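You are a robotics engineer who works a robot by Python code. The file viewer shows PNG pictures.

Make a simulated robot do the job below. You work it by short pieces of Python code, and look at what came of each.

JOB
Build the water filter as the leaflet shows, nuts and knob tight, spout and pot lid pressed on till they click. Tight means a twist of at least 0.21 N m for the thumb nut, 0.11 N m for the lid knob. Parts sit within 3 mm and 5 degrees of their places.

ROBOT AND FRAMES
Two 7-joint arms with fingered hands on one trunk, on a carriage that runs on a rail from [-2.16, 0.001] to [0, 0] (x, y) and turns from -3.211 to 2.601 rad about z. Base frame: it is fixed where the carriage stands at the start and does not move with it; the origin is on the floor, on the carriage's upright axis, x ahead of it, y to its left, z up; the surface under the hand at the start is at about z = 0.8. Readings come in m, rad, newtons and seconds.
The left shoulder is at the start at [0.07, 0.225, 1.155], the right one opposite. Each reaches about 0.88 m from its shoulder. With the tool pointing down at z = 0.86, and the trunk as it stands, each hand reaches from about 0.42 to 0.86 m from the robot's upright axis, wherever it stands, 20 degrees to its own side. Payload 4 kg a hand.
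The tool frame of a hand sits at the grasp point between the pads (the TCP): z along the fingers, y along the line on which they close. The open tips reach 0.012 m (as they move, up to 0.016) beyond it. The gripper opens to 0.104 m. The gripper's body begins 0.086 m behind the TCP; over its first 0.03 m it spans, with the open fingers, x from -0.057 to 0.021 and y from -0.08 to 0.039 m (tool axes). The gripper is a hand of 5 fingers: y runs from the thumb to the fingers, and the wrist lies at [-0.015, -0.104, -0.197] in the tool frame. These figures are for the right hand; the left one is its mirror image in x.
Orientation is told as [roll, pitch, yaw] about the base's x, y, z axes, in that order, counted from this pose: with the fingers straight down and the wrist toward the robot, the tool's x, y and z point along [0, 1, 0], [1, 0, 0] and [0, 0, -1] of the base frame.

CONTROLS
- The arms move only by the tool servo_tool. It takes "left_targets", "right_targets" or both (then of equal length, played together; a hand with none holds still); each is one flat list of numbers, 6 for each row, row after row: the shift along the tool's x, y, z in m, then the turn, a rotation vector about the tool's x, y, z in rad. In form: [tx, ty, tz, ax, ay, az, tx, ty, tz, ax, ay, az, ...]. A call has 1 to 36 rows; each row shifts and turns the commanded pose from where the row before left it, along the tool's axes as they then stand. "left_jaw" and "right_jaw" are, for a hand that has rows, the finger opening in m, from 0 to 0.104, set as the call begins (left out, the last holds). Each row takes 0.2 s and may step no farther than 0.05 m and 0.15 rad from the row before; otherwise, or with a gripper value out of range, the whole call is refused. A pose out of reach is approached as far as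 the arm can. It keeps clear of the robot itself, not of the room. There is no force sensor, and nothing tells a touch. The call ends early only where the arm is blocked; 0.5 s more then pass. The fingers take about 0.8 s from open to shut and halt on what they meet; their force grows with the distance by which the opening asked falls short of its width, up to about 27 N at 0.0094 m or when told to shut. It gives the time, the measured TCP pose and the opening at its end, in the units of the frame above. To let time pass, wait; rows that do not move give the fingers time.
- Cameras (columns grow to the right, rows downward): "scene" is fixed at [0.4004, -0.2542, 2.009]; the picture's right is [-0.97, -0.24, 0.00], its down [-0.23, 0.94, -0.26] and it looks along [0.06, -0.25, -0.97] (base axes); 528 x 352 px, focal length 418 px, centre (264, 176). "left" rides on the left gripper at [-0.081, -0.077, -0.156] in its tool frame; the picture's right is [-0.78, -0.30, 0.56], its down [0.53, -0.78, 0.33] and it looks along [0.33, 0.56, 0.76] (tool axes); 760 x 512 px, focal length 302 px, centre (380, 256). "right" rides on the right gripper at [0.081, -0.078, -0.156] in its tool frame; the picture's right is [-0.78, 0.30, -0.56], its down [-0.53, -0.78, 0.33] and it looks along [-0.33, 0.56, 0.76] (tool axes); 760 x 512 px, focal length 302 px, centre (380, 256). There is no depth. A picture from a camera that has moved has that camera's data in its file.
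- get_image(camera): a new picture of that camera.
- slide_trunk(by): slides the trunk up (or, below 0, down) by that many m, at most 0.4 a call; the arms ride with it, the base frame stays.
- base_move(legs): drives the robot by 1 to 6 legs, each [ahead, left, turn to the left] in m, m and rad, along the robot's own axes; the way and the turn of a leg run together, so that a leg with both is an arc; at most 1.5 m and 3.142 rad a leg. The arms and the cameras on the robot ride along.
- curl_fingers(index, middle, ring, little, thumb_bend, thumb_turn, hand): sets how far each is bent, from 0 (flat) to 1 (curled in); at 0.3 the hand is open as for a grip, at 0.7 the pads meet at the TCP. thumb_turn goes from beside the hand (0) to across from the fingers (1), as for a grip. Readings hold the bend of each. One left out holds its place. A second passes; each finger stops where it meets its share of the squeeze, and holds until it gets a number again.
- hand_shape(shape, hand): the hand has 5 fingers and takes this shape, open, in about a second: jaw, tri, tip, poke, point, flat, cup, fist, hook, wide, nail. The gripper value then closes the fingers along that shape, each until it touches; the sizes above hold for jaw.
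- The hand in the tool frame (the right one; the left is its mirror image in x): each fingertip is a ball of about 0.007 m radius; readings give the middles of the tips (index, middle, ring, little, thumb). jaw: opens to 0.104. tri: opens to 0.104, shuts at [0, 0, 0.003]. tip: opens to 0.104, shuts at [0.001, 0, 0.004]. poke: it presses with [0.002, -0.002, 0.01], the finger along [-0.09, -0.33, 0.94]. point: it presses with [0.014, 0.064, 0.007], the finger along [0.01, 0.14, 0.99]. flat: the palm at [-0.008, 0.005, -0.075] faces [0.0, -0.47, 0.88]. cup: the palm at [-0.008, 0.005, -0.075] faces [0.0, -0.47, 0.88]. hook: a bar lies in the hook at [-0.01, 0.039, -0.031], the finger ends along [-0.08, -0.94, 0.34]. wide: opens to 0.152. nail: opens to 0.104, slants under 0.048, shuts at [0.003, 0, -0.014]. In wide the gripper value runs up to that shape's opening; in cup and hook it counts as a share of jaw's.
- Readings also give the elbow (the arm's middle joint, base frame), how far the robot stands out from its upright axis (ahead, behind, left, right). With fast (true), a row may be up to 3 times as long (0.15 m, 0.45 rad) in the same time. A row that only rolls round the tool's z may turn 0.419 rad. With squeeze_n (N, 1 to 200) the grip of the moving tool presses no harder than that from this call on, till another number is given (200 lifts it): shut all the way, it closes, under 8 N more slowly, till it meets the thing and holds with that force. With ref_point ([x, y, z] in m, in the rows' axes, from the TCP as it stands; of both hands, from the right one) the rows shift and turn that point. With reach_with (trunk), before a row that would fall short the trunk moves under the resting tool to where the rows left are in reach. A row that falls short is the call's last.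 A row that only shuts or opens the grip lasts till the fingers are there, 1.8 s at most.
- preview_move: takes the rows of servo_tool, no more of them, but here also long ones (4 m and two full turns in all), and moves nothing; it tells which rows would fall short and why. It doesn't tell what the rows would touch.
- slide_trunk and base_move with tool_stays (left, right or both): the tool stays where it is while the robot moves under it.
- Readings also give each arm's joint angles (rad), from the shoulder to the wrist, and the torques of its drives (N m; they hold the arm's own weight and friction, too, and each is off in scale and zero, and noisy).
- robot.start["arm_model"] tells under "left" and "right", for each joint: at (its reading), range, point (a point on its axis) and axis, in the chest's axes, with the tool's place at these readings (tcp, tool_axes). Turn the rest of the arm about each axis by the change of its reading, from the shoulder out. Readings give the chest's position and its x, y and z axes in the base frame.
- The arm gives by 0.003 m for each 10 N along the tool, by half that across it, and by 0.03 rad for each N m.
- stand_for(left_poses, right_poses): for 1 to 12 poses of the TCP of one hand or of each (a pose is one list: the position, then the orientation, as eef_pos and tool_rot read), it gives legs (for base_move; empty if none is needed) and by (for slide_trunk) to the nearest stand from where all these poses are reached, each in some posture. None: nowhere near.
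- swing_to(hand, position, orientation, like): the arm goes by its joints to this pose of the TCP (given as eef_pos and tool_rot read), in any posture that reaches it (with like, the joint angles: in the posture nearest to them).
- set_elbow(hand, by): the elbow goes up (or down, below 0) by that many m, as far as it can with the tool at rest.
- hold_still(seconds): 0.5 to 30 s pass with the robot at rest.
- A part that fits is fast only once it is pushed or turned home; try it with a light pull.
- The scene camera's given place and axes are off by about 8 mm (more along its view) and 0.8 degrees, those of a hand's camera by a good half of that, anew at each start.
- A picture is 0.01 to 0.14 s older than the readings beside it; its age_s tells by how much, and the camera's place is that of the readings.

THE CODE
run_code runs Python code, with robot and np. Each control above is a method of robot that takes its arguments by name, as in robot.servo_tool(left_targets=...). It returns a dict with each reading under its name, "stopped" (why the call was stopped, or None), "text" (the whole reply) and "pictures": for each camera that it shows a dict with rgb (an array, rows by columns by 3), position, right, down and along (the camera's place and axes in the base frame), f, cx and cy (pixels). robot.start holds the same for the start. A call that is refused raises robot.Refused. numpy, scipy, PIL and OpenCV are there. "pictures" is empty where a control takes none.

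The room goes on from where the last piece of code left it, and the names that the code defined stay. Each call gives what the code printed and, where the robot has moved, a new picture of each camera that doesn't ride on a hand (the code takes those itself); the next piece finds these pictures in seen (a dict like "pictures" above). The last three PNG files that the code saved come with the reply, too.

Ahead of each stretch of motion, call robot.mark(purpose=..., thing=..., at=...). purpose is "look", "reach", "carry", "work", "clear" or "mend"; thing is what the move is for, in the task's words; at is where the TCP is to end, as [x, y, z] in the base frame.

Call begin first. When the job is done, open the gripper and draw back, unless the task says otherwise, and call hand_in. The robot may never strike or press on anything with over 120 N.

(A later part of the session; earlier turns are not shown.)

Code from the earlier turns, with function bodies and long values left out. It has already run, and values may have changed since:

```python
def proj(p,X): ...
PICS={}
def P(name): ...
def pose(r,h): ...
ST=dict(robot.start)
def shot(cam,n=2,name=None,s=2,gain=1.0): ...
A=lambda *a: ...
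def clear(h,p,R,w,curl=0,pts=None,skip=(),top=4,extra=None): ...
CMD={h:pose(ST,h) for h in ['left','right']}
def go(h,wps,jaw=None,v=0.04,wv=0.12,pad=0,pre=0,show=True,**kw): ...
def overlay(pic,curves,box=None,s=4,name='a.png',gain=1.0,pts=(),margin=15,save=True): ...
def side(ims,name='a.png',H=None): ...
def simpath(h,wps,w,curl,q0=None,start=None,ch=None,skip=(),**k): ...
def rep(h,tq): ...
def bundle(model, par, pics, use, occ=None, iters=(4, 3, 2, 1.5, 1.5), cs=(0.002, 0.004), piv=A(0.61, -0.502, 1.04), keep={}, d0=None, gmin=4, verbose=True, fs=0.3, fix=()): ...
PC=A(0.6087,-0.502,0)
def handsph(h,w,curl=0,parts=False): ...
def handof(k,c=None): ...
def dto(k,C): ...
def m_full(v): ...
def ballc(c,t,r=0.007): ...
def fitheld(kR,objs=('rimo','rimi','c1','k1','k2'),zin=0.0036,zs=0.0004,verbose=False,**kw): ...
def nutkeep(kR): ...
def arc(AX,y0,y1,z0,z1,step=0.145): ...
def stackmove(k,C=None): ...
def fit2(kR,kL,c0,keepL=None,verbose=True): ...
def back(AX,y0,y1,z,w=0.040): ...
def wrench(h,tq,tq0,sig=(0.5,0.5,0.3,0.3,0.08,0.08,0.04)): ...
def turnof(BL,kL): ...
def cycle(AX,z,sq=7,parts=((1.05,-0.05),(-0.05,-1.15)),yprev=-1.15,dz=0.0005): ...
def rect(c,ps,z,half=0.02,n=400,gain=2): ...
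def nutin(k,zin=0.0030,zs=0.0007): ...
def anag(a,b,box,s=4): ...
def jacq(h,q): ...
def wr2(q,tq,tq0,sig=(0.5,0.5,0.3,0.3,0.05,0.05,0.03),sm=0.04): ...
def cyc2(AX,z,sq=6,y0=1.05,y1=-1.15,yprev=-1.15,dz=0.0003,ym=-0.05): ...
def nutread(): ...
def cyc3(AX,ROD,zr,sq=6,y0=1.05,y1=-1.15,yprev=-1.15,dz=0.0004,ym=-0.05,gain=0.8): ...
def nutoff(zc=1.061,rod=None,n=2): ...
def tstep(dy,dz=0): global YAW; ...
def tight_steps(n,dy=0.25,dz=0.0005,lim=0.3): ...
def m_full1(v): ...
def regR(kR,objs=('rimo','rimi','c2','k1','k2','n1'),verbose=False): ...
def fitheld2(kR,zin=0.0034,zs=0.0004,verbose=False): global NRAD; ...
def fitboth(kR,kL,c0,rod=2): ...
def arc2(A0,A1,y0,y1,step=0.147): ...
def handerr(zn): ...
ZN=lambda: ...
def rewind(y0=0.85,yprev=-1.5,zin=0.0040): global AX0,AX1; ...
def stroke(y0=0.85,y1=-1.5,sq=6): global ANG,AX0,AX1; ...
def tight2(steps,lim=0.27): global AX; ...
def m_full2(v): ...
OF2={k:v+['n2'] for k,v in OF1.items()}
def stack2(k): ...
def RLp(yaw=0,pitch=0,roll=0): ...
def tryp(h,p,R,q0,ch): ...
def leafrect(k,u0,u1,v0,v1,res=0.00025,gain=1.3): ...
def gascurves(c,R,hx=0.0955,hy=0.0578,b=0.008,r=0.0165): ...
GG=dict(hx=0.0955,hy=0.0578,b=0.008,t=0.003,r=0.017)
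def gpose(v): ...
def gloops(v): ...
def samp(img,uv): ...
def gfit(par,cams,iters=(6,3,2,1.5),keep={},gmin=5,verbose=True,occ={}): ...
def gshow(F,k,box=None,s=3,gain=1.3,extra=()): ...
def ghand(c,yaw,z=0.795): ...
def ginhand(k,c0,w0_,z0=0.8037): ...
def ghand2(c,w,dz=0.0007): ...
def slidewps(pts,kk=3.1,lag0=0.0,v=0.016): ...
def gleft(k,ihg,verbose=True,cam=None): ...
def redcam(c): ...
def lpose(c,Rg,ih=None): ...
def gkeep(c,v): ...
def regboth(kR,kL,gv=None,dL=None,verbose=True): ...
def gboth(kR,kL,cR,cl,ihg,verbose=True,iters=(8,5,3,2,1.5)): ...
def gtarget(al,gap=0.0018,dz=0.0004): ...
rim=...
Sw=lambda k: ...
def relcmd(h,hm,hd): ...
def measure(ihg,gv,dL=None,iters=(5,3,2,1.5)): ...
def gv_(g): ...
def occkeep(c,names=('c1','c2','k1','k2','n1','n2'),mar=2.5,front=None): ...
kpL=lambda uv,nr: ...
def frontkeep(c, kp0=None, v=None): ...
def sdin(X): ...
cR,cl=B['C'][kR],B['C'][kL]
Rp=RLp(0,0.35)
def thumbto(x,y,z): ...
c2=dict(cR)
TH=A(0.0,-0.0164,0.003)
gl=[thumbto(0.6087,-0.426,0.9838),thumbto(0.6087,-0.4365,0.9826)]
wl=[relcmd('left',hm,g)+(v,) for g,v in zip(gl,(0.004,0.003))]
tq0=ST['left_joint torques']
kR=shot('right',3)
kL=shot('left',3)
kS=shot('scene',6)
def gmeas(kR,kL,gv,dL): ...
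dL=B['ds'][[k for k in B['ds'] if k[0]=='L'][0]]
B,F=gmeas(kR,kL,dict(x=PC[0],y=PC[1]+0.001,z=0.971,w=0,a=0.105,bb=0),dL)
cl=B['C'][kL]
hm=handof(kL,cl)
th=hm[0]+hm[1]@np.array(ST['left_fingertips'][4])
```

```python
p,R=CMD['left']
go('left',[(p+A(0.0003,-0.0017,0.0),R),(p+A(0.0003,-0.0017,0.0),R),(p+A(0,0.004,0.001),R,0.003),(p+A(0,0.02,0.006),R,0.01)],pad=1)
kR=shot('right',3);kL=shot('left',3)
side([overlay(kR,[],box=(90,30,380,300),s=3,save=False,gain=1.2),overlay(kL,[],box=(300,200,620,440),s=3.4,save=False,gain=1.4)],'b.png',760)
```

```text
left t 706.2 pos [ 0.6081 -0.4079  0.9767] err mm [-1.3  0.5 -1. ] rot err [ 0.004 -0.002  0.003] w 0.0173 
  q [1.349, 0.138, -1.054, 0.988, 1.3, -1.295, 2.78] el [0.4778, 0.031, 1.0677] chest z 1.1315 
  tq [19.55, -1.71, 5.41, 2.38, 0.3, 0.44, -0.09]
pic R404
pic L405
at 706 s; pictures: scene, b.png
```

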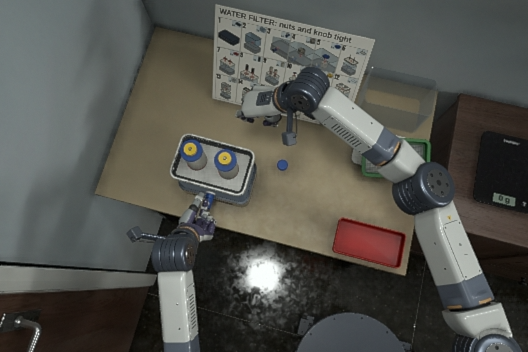

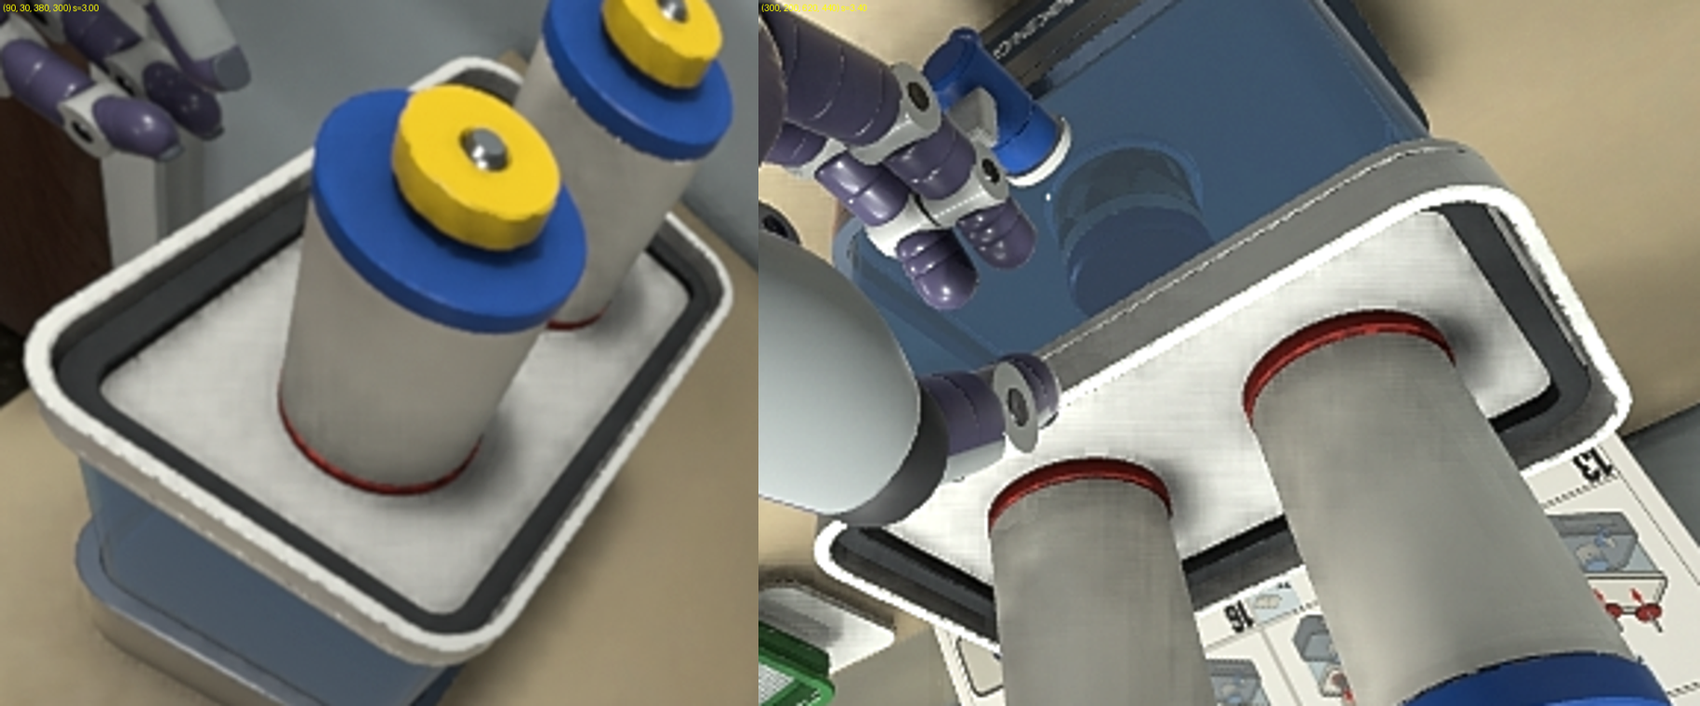

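```python
B,F=gmeas(kR,kL,dict(x=PC[0],y=PC[1],z=0.965,w=0,a=0,bb=0),B['ds'][[k for k in B['ds'] if k[0]=='L'][0]])
for k,v in PICS.items():
    st=v.get('st')
    if st and v['cam']!='scene' and int(k[1:])<75:
        out=[]
        for h in('left','right'):
            p,R=pose(st,h);out.append(f"{h[0]} {p.round(3).tolist()} z{R[:,2].round(2).tolist()} w{st[h+'_gripper_width']}")
        print(k,st['time_s'],*out)
```

```text
x=0.6078±0.0000  y=-0.5015±0.0001  z=0.9653±0.0001  w=0.0071±0.0011  a=0.0100±0.0028  bb=-0.0018±0.0014 n [0, 116, 0, 82] res 0.13
front bottom [ 0.6864 -0.4428  0.9635] rear bottom [ 0.6872 -0.559   0.9623]
front bottom [ 0.5284 -0.4439  0.9632] rear bottom [ 0.5292 -0.5601  0.9621]
L1 2.3 l [0.432, -0.452, 1.228] z[-0.0, 0.0, -1.0] w0.1035 r [0.016, -0.576, 1.099] z[0.0, -0.0, -1.0] w0.1038
R2 2.3 l [0.432, -0.452, 1.228] z[-0.0, 0.0, -1.0] w0.1035 r [0.016, -0.576, 1.099] z[0.0, -0.0, -1.0] w0.1038
L4 5.1 l [0.59, -0.545, 1.09] z[0.77, -0.04, -0.64] w0.1039 r [0.014, -0.576, 1.099] z[0.0, -0.0, -1.0] w0.1038
L5 17.0 l [0.603, -0.53, 1.09] z[0.77, -0.03, -0.64] w0.1039 r [-0.567, -0.097, 1.099] z[-0.0, -0.0, -1.0] w0.1038
R6 17.0 l [0.603, -0.53, 1.09] z[0.77, -0.03, -0.64] w0.1039 r [-0.567, -0.097, 1.099] z[-0.0, -0.0, -1.0] w0.1038
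L7 19.8 l [0.765, -0.7, 1.056] z[0.76, -0.05, -0.64] w0.1408 r [-0.568, -0.097, 1.099] z[-0.0, -0.0, -1.0] w0.1038
L8 22.4 l [0.764, -0.7, 0.89] z[0.76, -0.05, -0.64] w0.1408 r [-0.568, -0.099, 0.935] z[-0.0, -0.0, -1.0] w0.1038
L10 23.9 l [0.787, -0.709, 0.816] z[0.76, -0.05, -0.64] w0.1408 r [-0.568, -0.099, 0.935] z[-0.0, -0.0, -1.0] w0.1038
L11 25.6 l [0.786, -0.709, 0.818] z[0.76, -0.05, -0.64] w0.1189 r [-0.569, -0.098, 0.934] z[-0.0, -0.0, -1.0] w0.1038
L12 27.1 l [0.78, -0.709, 0.868] z[0.76, -0.05, -0.64] w0.1106 r [-0.569, -0.098, 0.934] z[-0.0, -0.0, -1.0] w0.1038
L14 27.1 l [0.78, -0.709, 0.868] z[0.76, -0.05, -0.64] w0.1106 r [-0.569, -0.098, 0.934] z[-0.0, -0.0, -1.0] w0.1038
L15 35.0 l [0.732, -0.703, 0.853] z[0.42, -0.05, -0.91] w0.0237 r [-0.569, -0.098, 0.934] z[-0.0, -0.0, -1.0] w0.1038
L16 38.4 l [0.731, -0.704, 0.819] z[0.42, -0.05, -0.91] w0.0035 r [-0.569, -0.098, 0.934] z[-0.0, -0.0, -1.0] w0.1038
L17 39.3 l [0.731, -0.702, 0.835] z[0.42, -0.05, -0.91] w0.0041 r [-0.569, -0.098, 0.934] z[-0.0, -0.0, -1.0] w0.1038
L18 39.3 l [0.731, -0.702, 0.835] z[0.42, -0.05, -0.91] w0.0041 r [-0.569, -0.098, 0.934] z[-0.0, -0.0, -1.0] w0.1038
L20 40.4 l [0.726, -0.701, 0.852] z[0.56, -0.11, -0.82] w0.0034 r [-0.569, -0.098, 0.934] z[-0.0, -0.0, -1.0] w0.1038
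L22 43.2 l [0.725, -0.7, 1.031] z[0.56, -0.11, -0.82] w0.0033 r [-0.567, -0.099, 1.113] z[-0.0, -0.0, -1.0] w0.1038
L24 48.4 l [0.151, -0.648, 0.99] z[0.55, 0.03, -0.84] w0.0031 r [-1.106, -0.096, 1.115] z[-0.0, 0.0, -1.0] w0.1038
L26 50.7 l [0.041, -0.694, 0.866] z[0.46, 0.02, -0.89] w0.0026 r [-1.106, -0.095, 1.115] z[-0.0, 0.0, -1.0] w0.1038
L28 50.7 l [0.041, -0.694, 0.866] z[0.46, 0.02, -0.89] w0.0026 r [-1.106, -0.095, 1.115] z[-0.0, 0.0, -1.0] w0.1038
L29 52.2 l [0.035, -0.697, 0.832] z[0.53, 0.02, -0.85] w0.0026 r [-1.106, -0.096, 1.115] z[-0.0, 0.0, -1.0] w0.1038
L31 55.6 l [0.03, -0.703, 0.862] z[0.53, 0.02, -0.85] w0.0283 r [-1.106, -0.095, 1.115] z[-0.0, 0.0, -1.0] w0.1038
L33 61.7 l [0.645, -0.716, 1.111] z[0.49, -0.54, -0.68] w0.0443 r [-0.569, -0.091, 1.114] z[0.0, 0.0, -1.0] w0.1038
L34 66.1 l [0.736, -0.802, 0.931] z[0.48, -0.52, -0.71] w0.0443 r [-0.57, -0.09, 0.919] z[0.0, 0.0, -1.0] w0.1038
L35 67.6 l [0.749, -0.816, 0.892] z[0.48, -0.52, -0.71] w0.0443 r [-0.57, -0.09, 0.918] z[0.0, 0.0, -1.0] w0.1038
L36 69.9 l [0.748, -0.816, 0.892] z[0.48, -0.52, -0.71] w0.0175 r [-0.57, -0.09, 0.918] z[0.0, 0.0, -1.0] w0.1038
L38 72.5 l [0.74, -0.776, 0.898] z[0.48, -0.52, -0.7] w0.0164 r [-0.57, -0.09, 0.918] z[0.0, 0.0, -1.0] w0.1038
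L40 74.8 l [0.738, -0.706, 0.898] z[0.51, -0.48, -0.71] w0.0144 r [-0.57, -0.09, 0.918] z[0.0, 0.0, -1.0] w0.1038
L42 76.3 l [0.737, -0.704, 0.917] z[0.52, -0.49, -0.71] w0.0136 r [-0.57, -0.09, 0.918] z[0.0, 0.0, -1.0] w0.1038
L44 89.1 l [0.604, -0.534, 1.062] z[0.49, -0.48, -0.73] w0.0132 r [-0.279, -0.505, 1.078] z[0.0, -0.0, -1.0] w0.1038
L46 91.4 l [0.517, -0.456, 0.963] z[0.42, -0.47, -0.77] w0.0127 r [-0.28, -0.505, 1.078] z[0.0, -0.0, -1.0] w0.1038
L48 92.8 l [0.521, -0.455, 0.951] z[0.45, -0.45, -0.77] w0.0119 r [-0.279, -0.505, 1.078] z[0.0, -0.0, -1.0] w0.1038
L50 94.2 l [0.521, -0.452, 0.944] z[0.44, -0.44, -0.78] w0.0123 r [-0.281, -0.505, 1.079] z[0.0, -0.0, -1.0] w0.1038
L52 95.8 l [0.517, -0.449, 0.942] z[0.43, -0.45, -0.78] w0.0138 r [-0.28, -0.505, 1.079] z[0.0, -0.0, -1.0] w0.1038
L54 97.5 l [0.519, -0.451, 0.944] z[0.39, -0.41, -0.83] w0.0126 r [-0.28, -0.505, 1.079] z[0.0, -0.0, -1.0] w0.1038
L56 99.4 l [0.513, -0.449, 0.944] z[0.38, -0.41, -0.83] w0.0127 r [-0.28, -0.506, 1.078] z[0.0, -0.0, -1.0] w0.1038
L58 100.9 l [0.517, -0.452, 0.943] z[0.38, -0.41, -0.83] w0.0163 r [-0.28, -0.506, 1.078] z[0.0, -0.0, -1.0] w0.1038
L60 104.4 l [0.535, -0.421, 1.031] z[0.37, -0.41, -0.83] w0.0449 r [-0.279, -0.505, 1.079] z[0.0, -0.0, -1.0] w0.1038
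L62 108.5 l [0.773, -0.436, 0.845] z[0.23, 0.03, -0.97] w0.037 r [-0.279, -0.505, 1.079] z[0.0, -0.0, -1.0] w0.1038
L63 111.2 l [0.775, -0.436, 0.818] z[0.22, 0.02, -0.98] w0.015 r [-0.279, -0.505, 1.078] z[0.0, -0.0, -1.0] w0.1038
L64 112.7 l [0.776, -0.425, 0.869] z[0.22, 0.02, -0.98] w0.0151 r [-0.28, -0.505, 1.078] z[0.0, -0.0, -1.0] w0.1038
L66 122.2 l [0.521, -0.402, 1.033] z[-0.08, -0.07, -0.99] w0.0142 r [0.07, -0.571, 1.079] z[-0.0, -0.0, -1.0] w0.1022
R67 122.2 l [0.521, -0.402, 1.033] z[-0.08, -0.07, -0.99] w0.0142 r [0.07, -0.571, 1.079] z[-0.0, -0.0, -1.0] w0.1022
L68 125.2 l [0.534, -0.419, 1.104] z[-0.06, -0.09, -0.99] w0.0142 r [0.461, -0.425, 1.123] z[0.95, 0.07, -0.29] w0.0354
R69 125.2 l [0.534, -0.419, 1.104] z[-0.06, -0.09, -0.99] w0.0142 r [0.461, -0.425, 1.123] z[0.95, 0.07, -0.29] w0.0354
L70 126.5 l [0.533, -0.42, 1.104] z[-0.06, -0.09, -0.99] w0.0142 r [0.51, -0.422, 1.102] z[0.96, 0.09, -0.25] w0.0354
R71 126.5 l [0.533, -0.42, 1.104] z[-0.06, -0.09, -0.99] w0.0142 r [0.51, -0.422, 1.102] z[0.96, 0.09, -0.25] w0.0354
L72 127.8 l [0.533, -0.42, 1.104] z[-0.06, -0.09, -0.99] w0.0142 r [0.509, -0.423, 1.102] z[0.96, 0.09, -0.25] w0.0145
R73 127.8 l [0.533, -0.42, 1.104] z[-0.06, -0.09, -0.99] w0.0142 r [0.509, -0.423, 1.102] z[0.96, 0.09, -0.25] w0.0145
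L74 130.2 l [0.566, -0.416, 1.115] z[-0.06, -0.09, -0.99] w0.0417 r [0.509, -0.423, 1.102] z[0.96, 0.09, -0.26] w0.0128
at 706 s; pictures: none, as the robot has not moved
```

```python
import inspect
print(shot('scene',3,name='s.png',s=3)); print(shot('right',3,name='r.png',s=2)); print(shot('left',3,name='l.png',s=2))
print(list(PICS.keys())[-3:])
print(PICS['R404'].keys())
```

```text
pic S406
S406
pic R407
R407
pic L408
L408
['S406', 'R407', 'L408']
dict_keys(['position', 'right', 'down', 'along', 'f', 'cx', 'cy', 'age_s', 'rgb', 'cam', 'name', 'raw', 'st'])
at 706 s; pictures: s.png, r.png, l.png
```

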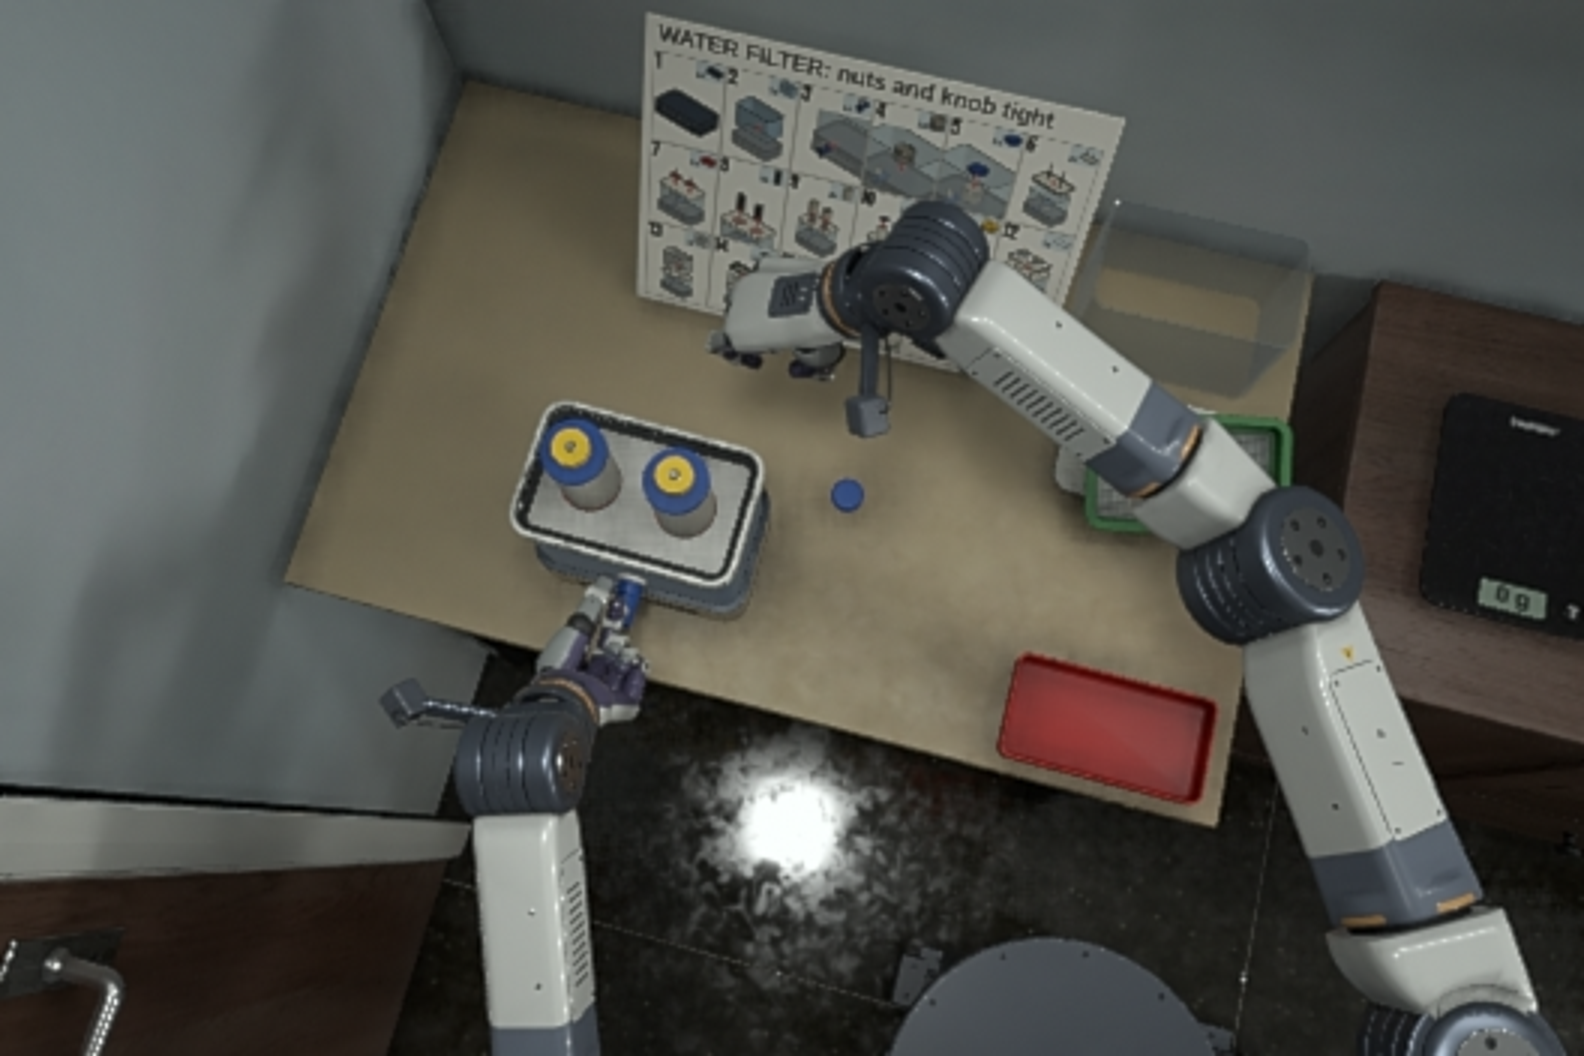

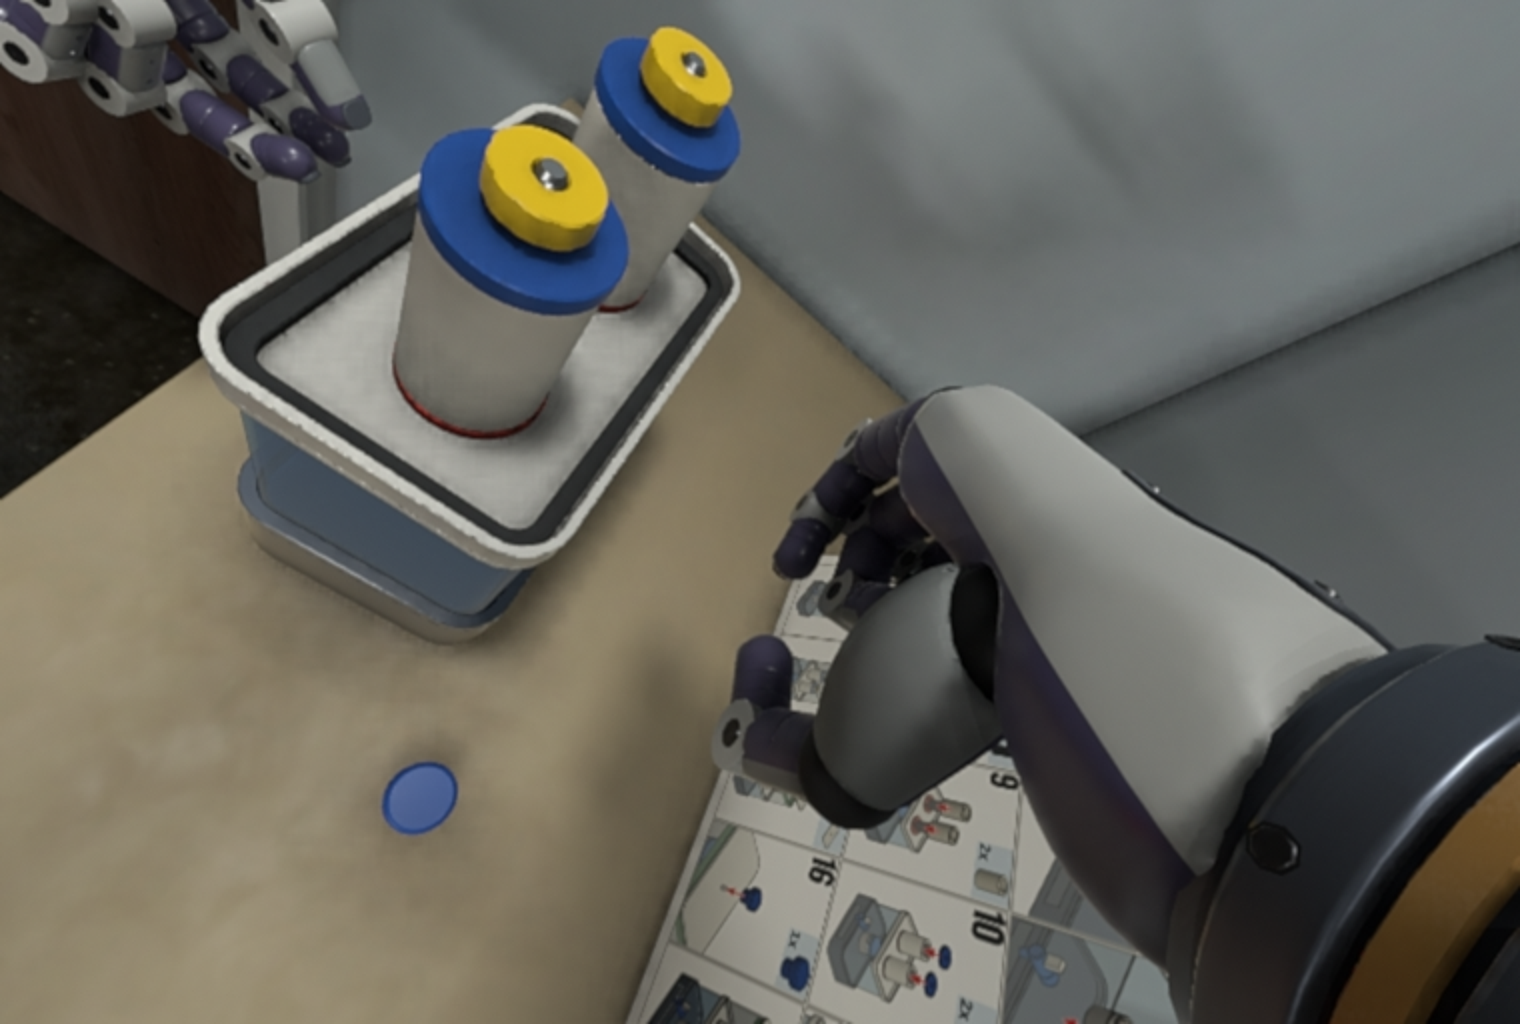

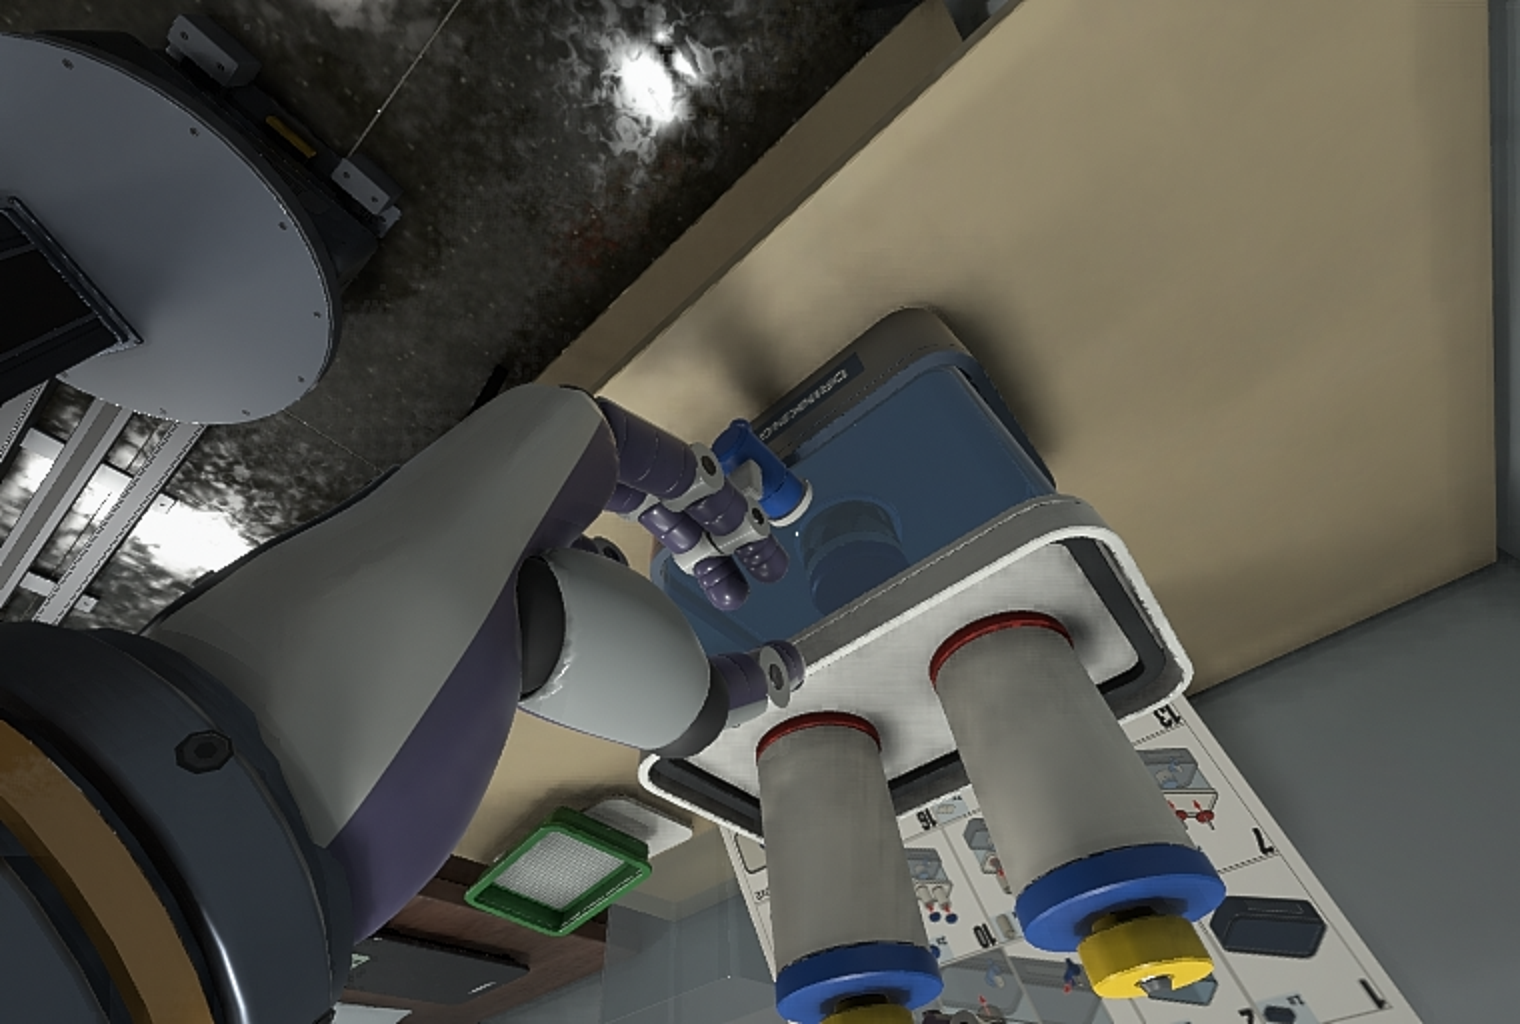

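```python
from PIL import Image, ImageDraw
ks=[k for k in PICS if k[0] in 'LRS' and k[1:].isdigit() and 30<=int(k[1:])<=60]
print(ks)
def sheet(ks,name='a.png',cols=3,w=640):
    ims=[]
    for k in ks:
        im=Image.fromarray(np.clip(PICS[k]['rgb'],0,255).astype(np.uint8)); im=im.resize((w,int(w*im.size[1]/im.size[0])))
        ImageDraw.Draw(im).text((5,5),k,fill=(255,255,0)); ims.append(im)
    h=max(i.size[1] for i in ims); rows=(len(ims)+cols-1)//cols
    S=Image.new('RGB',(cols*w,rows*h))
    for i,im in enumerate(ims): S.paste(im,((i%cols)*w,(i//cols)*h))
    S.save(name)
sheet([k for k in ks if k[0]=='L'][:12],'a.png')
for k in ks:
    st=PICS[k]['st']
    p,R=pose(st,'left')
    print(k,np.round(p,4),np.round(R[:,2],3),np.round(R[:,1],3))
print(PICS['L408']['st'].keys())
```

```text
['S30', 'L31', 'S32', 'L33', 'L34', 'L35', 'L36', 'S37', 'L38', 'S39', 'L40', 'S41', 'L42', 'S43', 'L44', 'S45', 'L46', 'S47', 'L48', 'S49', 'L50', 'S51', 'L52', 'S53', 'L54', 'S55', 'L56', 'S57', 'L58', 'S59', 'L60']
S30 [ 0.035  -0.6973  0.8317] [ 0.531  0.017 -0.847] [0.84  0.116 0.529]
L31 [ 0.0304 -0.7031  0.8616] [ 0.532  0.017 -0.847] [0.84  0.114 0.53 ]
S32 [ 0.0304 -0.7031  0.8616] [ 0.532  0.017 -0.847] [0.84  0.114 0.53 ]
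L33 [ 0.6448 -0.7164  1.1107] [ 0.49  -0.544 -0.681] [ 0.454 -0.508  0.732]
L34 [ 0.7356 -0.8016  0.9307] [ 0.479 -0.52  -0.707] [ 0.48  -0.52   0.707]
L35 [ 0.7486 -0.8157  0.8919] [ 0.478 -0.521 -0.707] [ 0.481 -0.519  0.707]
L36 [ 0.7482 -0.8158  0.8915] [ 0.476 -0.52  -0.709] [ 0.481 -0.521  0.705]
S37 [ 0.7482 -0.8158  0.8915] [ 0.476 -0.52  -0.709] [ 0.481 -0.521  0.705]
L38 [ 0.7402 -0.7763  0.8981] [ 0.481 -0.523 -0.704] [ 0.476 -0.518  0.71 ]
S39 [ 0.7402 -0.7763  0.8981] [ 0.481 -0.523 -0.704] [ 0.476 -0.518  0.71 ]
L40 [ 0.738  -0.7062  0.8977] [ 0.512 -0.483 -0.71 ] [ 0.519 -0.485  0.704]
S41 [ 0.738  -0.7062  0.8977] [ 0.512 -0.483 -0.71 ] [ 0.519 -0.485  0.704]
L42 [ 0.7366 -0.7035  0.9174] [ 0.516 -0.485 -0.706] [ 0.514 -0.484  0.708]
S43 [ 0.7366 -0.7035  0.9174] [ 0.516 -0.485 -0.706] [ 0.514 -0.484  0.708]
L44 [ 0.6043 -0.5335  1.0616] [ 0.487 -0.479 -0.731] [ 0.503 -0.53   0.682]
S45 [ 0.6043 -0.5335  1.0616] [ 0.487 -0.479 -0.731] [ 0.503 -0.53   0.682]
L46 [ 0.5174 -0.4557  0.963 ] [ 0.419 -0.475 -0.774] [ 0.536 -0.559  0.633]
S47 [ 0.5174 -0.4557  0.963 ] [ 0.419 -0.475 -0.774] [ 0.536 -0.559  0.633]
L48 [ 0.5209 -0.4548  0.9512] [ 0.447 -0.449 -0.774] [ 0.557 -0.537  0.633]
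S49 [ 0.5209 -0.4548  0.9512] [ 0.447 -0.449 -0.774] [ 0.557 -0.537  0.633]
L50 [ 0.5208 -0.4519  0.944 ] [ 0.441 -0.443 -0.781] [ 0.56  -0.543  0.625]
S51 [ 0.5208 -0.4519  0.944 ] [ 0.441 -0.443 -0.781] [ 0.56  -0.543  0.625]
L52 [ 0.5174 -0.449   0.9425] [ 0.431 -0.452 -0.781] [ 0.548 -0.557  0.624]
S53 [ 0.5174 -0.449   0.9425] [ 0.431 -0.452 -0.781] [ 0.548 -0.557  0.624]
L54 [ 0.5189 -0.4512  0.9438] [ 0.39  -0.406 -0.826] [ 0.564 -0.604  0.563]
S55 [ 0.5189 -0.4512  0.9438] [ 0.39  -0.406 -0.826] [ 0.564 -0.604  0.563]
L56 [ 0.513  -0.4492  0.9443] [ 0.376 -0.412 -0.83 ] [ 0.544 -0.627  0.558]
S57 [ 0.513  -0.4492  0.9443] [ 0.376 -0.412 -0.83 ] [ 0.544 -0.627  0.558]
L58 [ 0.5169 -0.4525  0.9429] [ 0.378 -0.414 -0.828] [ 0.543 -0.625  0.561]
S59 [ 0.5169 -0.4525  0.9429] [ 0.378 -0.414 -0.828] [ 0.543 -0.625  0.561]
L60 [ 0.5353 -0.4213  1.0314] [ 0.371 -0.415 -0.831] [ 0.545 -0.628  0.556]
dict_keys(['stopped', 'text', 'time_s', 'left_eef_pos', 'left_tool_rot', 'left_gripper_width', 'left_shape', 'left_bend', 'left_fingertips', 'left_joint angles', 'left_joint torques', 'left_elbow', 'right_eef_pos', 'right_tool_rot', 'right_gripper_width', 'right_shape', 'right_bend', 'right_fingertips', 'right_joint angles', 'right_joint torques', 'right_elbow', 'trunk travel left (down, up)', 'robot x, y, heading', 'stands out', 'chest position', 'chest axes', 'pictures', 'arm_model', "left joints allow a turn about the tool's z of", 'cut short', "right joints allow a turn about the tool's z of"])
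at 706 s; pictures: a.png
```

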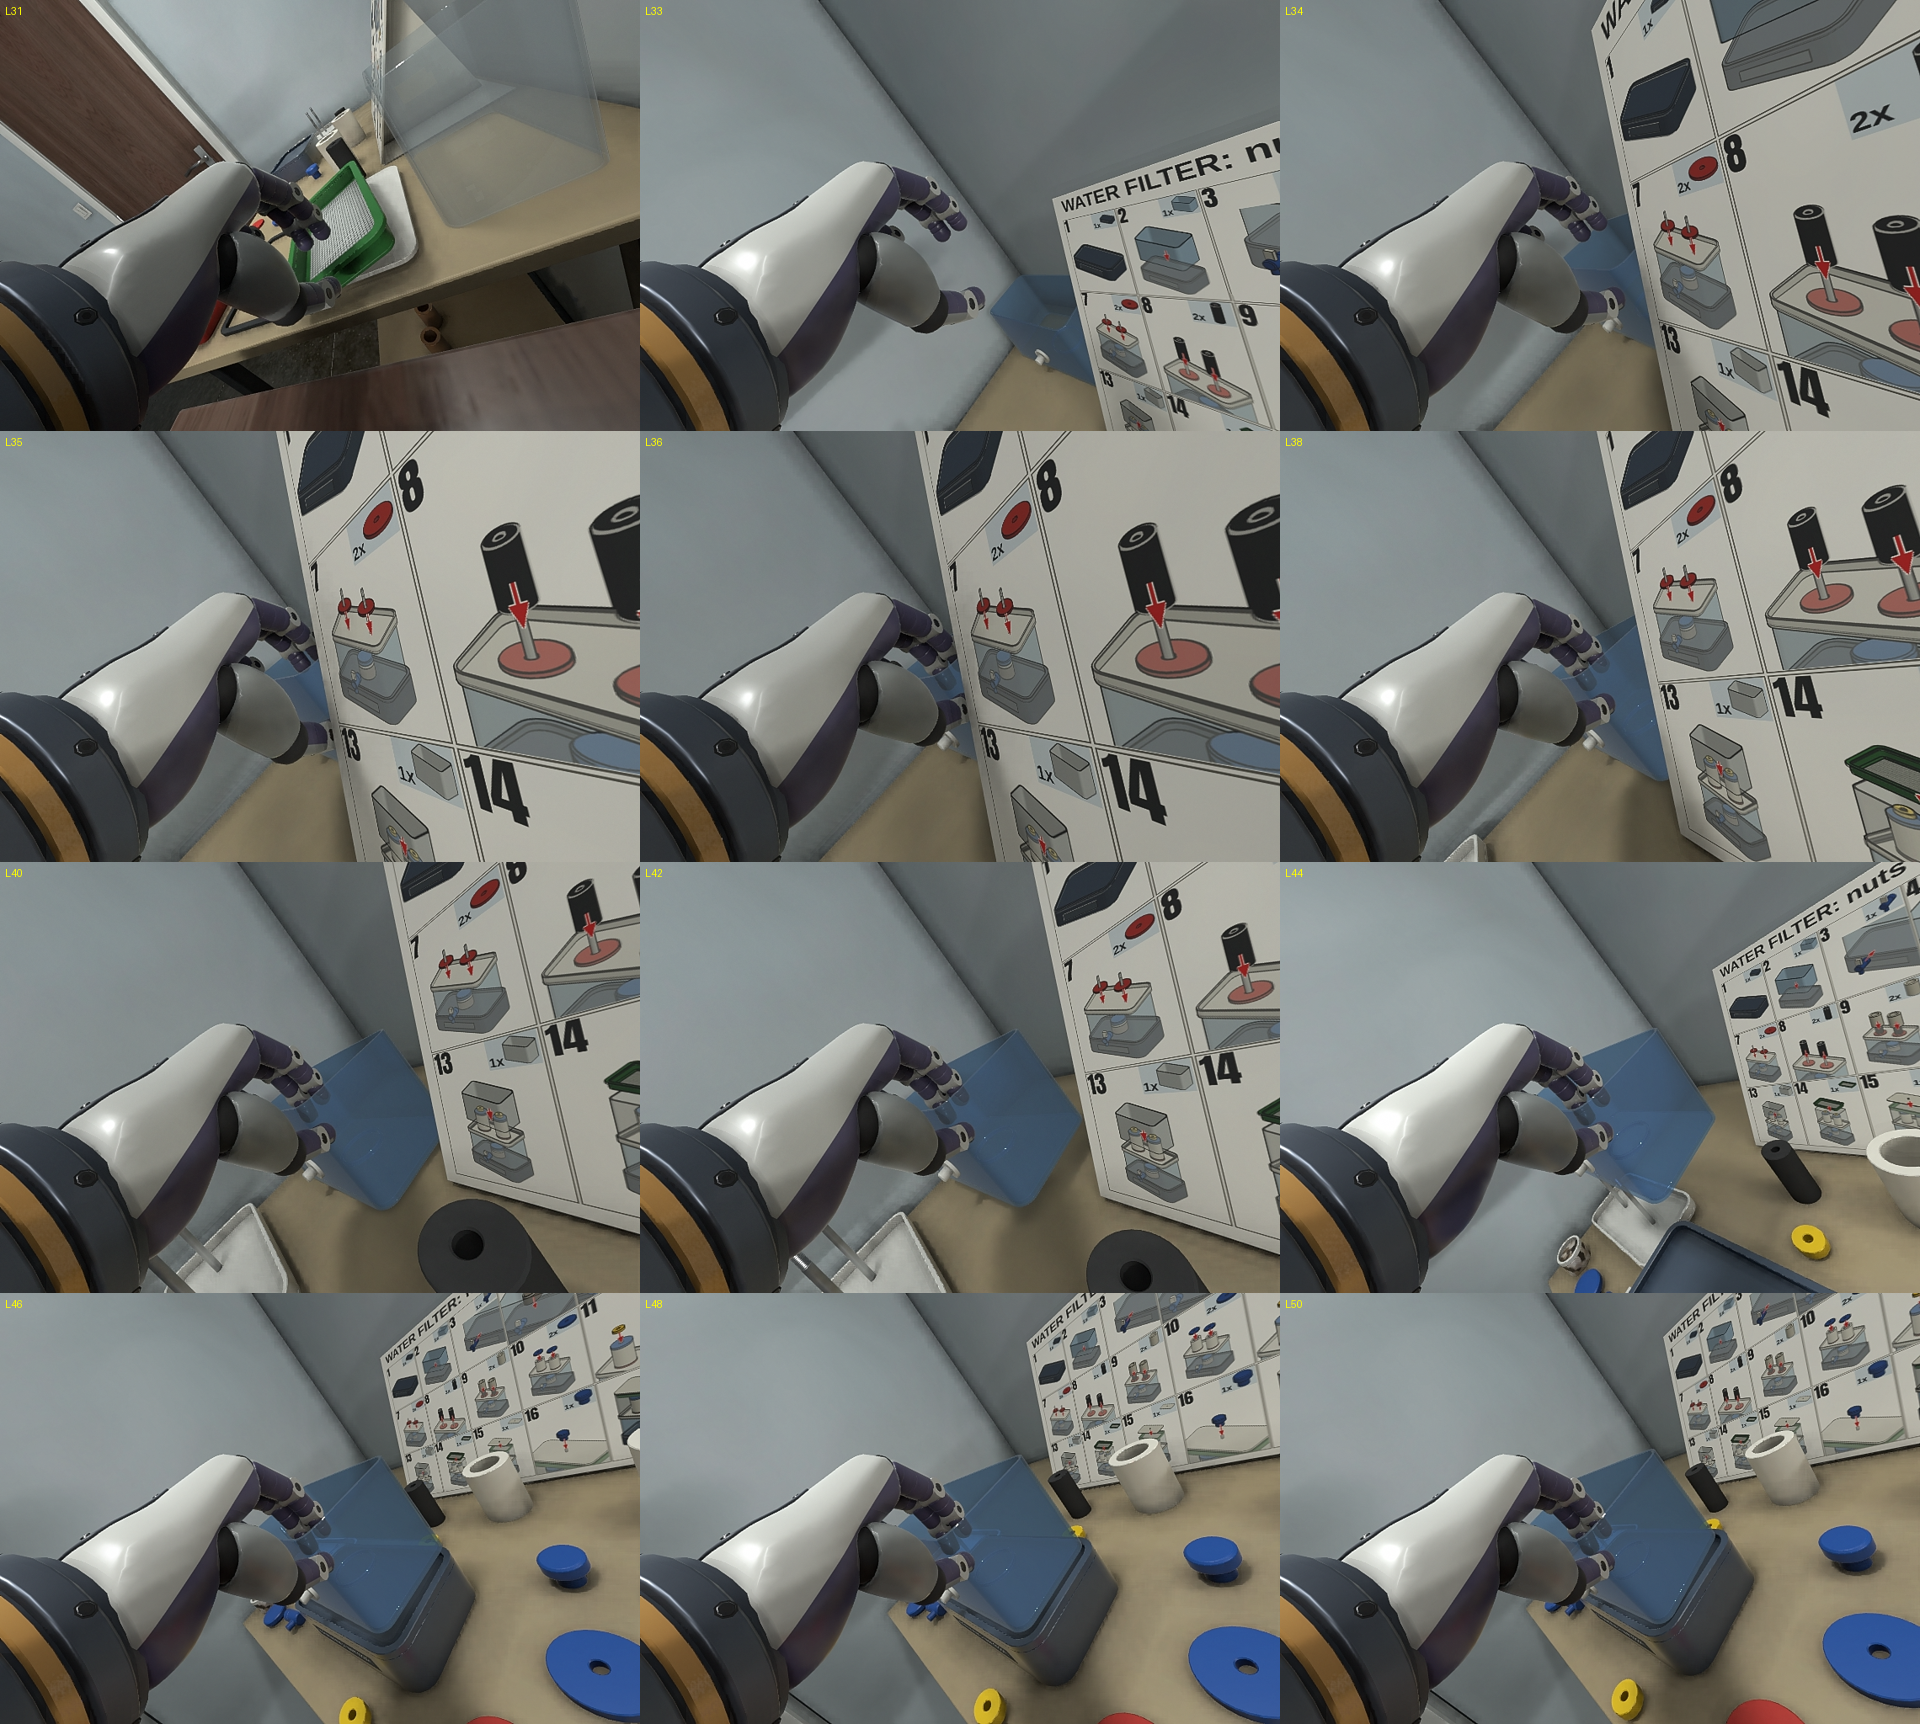

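```python
import types
fn=[n for n,v in globals().items() if isinstance(v,types.FunctionType)]
print(fn)
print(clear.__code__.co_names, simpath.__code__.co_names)
ks=[k for k in PICS if k[0] in 'L' and k[1:].isdigit() and 1<=int(k[1:])<=29]
print(ks)
sheet(ks[-12:],'a.png')
for k in ks:
    st=PICS[k]['st']; p,R=pose(st,'left'); print(k,np.round(p,4),np.round(R[:,2],3),st['left_shape'],st['left_gripper_width'],np.round(np.array(st['left_fingertips']).ravel(),3))
```

```text
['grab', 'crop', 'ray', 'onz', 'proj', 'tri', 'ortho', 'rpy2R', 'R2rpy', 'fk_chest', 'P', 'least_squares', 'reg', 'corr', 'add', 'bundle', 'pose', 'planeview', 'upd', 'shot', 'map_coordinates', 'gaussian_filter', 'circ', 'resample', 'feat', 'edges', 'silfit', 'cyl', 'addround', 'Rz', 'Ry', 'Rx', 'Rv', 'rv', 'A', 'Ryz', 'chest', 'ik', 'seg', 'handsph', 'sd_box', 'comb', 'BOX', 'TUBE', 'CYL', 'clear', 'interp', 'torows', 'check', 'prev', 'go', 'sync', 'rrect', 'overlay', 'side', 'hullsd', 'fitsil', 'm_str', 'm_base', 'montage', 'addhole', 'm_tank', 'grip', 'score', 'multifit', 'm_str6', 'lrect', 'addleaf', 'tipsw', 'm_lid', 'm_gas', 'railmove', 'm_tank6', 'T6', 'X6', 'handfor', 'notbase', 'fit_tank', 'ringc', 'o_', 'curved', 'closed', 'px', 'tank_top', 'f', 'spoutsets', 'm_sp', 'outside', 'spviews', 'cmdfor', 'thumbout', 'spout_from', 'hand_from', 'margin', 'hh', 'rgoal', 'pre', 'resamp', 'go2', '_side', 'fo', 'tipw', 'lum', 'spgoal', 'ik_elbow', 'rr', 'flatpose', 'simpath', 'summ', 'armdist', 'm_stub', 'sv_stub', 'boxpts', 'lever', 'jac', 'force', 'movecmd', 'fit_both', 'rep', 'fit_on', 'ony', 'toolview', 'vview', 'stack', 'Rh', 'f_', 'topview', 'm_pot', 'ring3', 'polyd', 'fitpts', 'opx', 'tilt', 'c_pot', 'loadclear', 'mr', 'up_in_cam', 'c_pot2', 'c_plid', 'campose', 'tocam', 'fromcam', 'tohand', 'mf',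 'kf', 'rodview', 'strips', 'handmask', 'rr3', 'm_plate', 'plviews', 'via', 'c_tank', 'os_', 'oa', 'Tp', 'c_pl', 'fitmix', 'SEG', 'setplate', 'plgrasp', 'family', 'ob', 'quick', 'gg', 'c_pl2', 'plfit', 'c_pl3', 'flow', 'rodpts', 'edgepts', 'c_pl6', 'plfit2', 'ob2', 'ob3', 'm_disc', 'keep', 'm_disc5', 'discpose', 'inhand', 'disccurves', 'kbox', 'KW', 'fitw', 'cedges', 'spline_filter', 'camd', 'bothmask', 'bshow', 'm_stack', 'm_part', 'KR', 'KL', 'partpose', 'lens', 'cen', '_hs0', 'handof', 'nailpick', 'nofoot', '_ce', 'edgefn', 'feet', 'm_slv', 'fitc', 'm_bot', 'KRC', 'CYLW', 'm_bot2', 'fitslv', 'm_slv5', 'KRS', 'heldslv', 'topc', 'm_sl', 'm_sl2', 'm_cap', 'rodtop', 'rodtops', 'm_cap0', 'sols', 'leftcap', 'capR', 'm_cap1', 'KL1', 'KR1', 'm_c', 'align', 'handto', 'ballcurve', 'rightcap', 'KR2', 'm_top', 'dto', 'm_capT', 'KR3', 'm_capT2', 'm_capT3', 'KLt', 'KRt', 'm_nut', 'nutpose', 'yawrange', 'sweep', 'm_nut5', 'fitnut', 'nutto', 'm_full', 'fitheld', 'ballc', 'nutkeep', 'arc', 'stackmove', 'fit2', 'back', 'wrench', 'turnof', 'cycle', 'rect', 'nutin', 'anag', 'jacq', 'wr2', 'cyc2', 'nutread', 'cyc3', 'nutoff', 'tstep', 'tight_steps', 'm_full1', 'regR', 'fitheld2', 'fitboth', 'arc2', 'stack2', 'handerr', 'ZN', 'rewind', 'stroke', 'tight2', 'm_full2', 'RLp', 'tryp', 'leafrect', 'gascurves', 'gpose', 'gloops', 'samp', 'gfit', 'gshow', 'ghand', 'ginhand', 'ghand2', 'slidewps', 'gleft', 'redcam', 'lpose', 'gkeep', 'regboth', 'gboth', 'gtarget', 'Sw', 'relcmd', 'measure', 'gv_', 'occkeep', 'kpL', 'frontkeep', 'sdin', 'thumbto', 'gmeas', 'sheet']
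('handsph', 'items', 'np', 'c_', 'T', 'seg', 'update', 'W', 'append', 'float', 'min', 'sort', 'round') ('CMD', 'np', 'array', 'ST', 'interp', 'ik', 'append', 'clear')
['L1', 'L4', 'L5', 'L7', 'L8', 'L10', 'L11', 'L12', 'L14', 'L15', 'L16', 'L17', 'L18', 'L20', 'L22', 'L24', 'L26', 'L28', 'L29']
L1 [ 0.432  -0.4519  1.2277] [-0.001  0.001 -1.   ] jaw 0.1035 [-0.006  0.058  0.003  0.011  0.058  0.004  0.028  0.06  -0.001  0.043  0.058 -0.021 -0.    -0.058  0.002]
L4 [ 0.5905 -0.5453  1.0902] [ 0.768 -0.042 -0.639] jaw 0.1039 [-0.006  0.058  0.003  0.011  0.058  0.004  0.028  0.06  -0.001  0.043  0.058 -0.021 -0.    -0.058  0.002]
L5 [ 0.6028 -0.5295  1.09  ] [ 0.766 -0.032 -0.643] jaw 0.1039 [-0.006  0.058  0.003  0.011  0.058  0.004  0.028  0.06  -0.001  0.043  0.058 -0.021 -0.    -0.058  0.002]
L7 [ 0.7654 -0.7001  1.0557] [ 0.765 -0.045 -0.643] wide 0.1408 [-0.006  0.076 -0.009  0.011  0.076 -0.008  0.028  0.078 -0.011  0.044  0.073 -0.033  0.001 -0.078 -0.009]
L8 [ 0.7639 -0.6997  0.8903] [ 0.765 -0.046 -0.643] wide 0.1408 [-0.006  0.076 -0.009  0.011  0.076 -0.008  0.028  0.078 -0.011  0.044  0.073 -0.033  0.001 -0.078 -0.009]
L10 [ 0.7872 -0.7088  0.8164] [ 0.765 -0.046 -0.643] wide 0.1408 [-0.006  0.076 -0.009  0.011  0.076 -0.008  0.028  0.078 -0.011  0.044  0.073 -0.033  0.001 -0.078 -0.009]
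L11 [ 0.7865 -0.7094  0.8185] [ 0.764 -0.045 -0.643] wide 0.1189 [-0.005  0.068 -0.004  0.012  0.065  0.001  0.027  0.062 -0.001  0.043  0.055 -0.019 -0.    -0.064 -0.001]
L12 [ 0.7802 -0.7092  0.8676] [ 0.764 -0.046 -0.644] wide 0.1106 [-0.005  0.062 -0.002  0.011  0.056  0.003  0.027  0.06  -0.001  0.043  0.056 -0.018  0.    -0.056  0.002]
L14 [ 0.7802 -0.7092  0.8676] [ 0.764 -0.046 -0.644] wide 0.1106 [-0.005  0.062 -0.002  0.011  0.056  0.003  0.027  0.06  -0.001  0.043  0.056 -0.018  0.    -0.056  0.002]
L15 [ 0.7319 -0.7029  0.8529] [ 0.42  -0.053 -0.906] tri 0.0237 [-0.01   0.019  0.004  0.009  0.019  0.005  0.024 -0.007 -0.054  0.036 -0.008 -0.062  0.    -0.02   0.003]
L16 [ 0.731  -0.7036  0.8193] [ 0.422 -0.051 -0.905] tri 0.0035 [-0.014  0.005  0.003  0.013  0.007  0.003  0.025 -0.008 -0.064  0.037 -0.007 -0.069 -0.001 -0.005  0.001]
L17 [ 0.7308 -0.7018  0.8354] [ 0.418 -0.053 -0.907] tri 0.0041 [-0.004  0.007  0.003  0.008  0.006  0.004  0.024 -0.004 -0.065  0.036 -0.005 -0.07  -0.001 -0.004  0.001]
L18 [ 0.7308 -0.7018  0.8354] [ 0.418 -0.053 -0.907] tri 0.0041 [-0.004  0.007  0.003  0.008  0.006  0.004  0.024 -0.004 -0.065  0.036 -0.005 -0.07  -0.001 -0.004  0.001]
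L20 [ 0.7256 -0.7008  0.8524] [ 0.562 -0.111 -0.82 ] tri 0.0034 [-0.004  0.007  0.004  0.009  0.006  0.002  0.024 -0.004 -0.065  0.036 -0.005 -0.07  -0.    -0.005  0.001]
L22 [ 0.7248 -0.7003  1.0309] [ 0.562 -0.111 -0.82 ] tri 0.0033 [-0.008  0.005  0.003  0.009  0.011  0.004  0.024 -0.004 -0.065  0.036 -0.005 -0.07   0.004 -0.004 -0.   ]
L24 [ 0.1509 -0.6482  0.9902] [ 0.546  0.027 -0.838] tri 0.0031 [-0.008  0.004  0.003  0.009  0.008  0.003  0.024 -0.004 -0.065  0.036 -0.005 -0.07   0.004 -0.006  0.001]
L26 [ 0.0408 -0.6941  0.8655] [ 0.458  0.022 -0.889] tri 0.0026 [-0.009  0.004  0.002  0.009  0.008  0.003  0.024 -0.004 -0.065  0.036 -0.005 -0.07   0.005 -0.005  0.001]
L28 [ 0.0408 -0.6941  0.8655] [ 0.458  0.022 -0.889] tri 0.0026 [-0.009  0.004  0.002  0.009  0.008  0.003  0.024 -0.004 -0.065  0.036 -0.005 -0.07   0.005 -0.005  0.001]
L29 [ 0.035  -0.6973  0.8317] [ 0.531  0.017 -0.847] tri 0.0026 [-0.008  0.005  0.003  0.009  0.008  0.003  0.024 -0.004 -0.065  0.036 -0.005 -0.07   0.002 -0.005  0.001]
at 706 s; pictures: a.png
```

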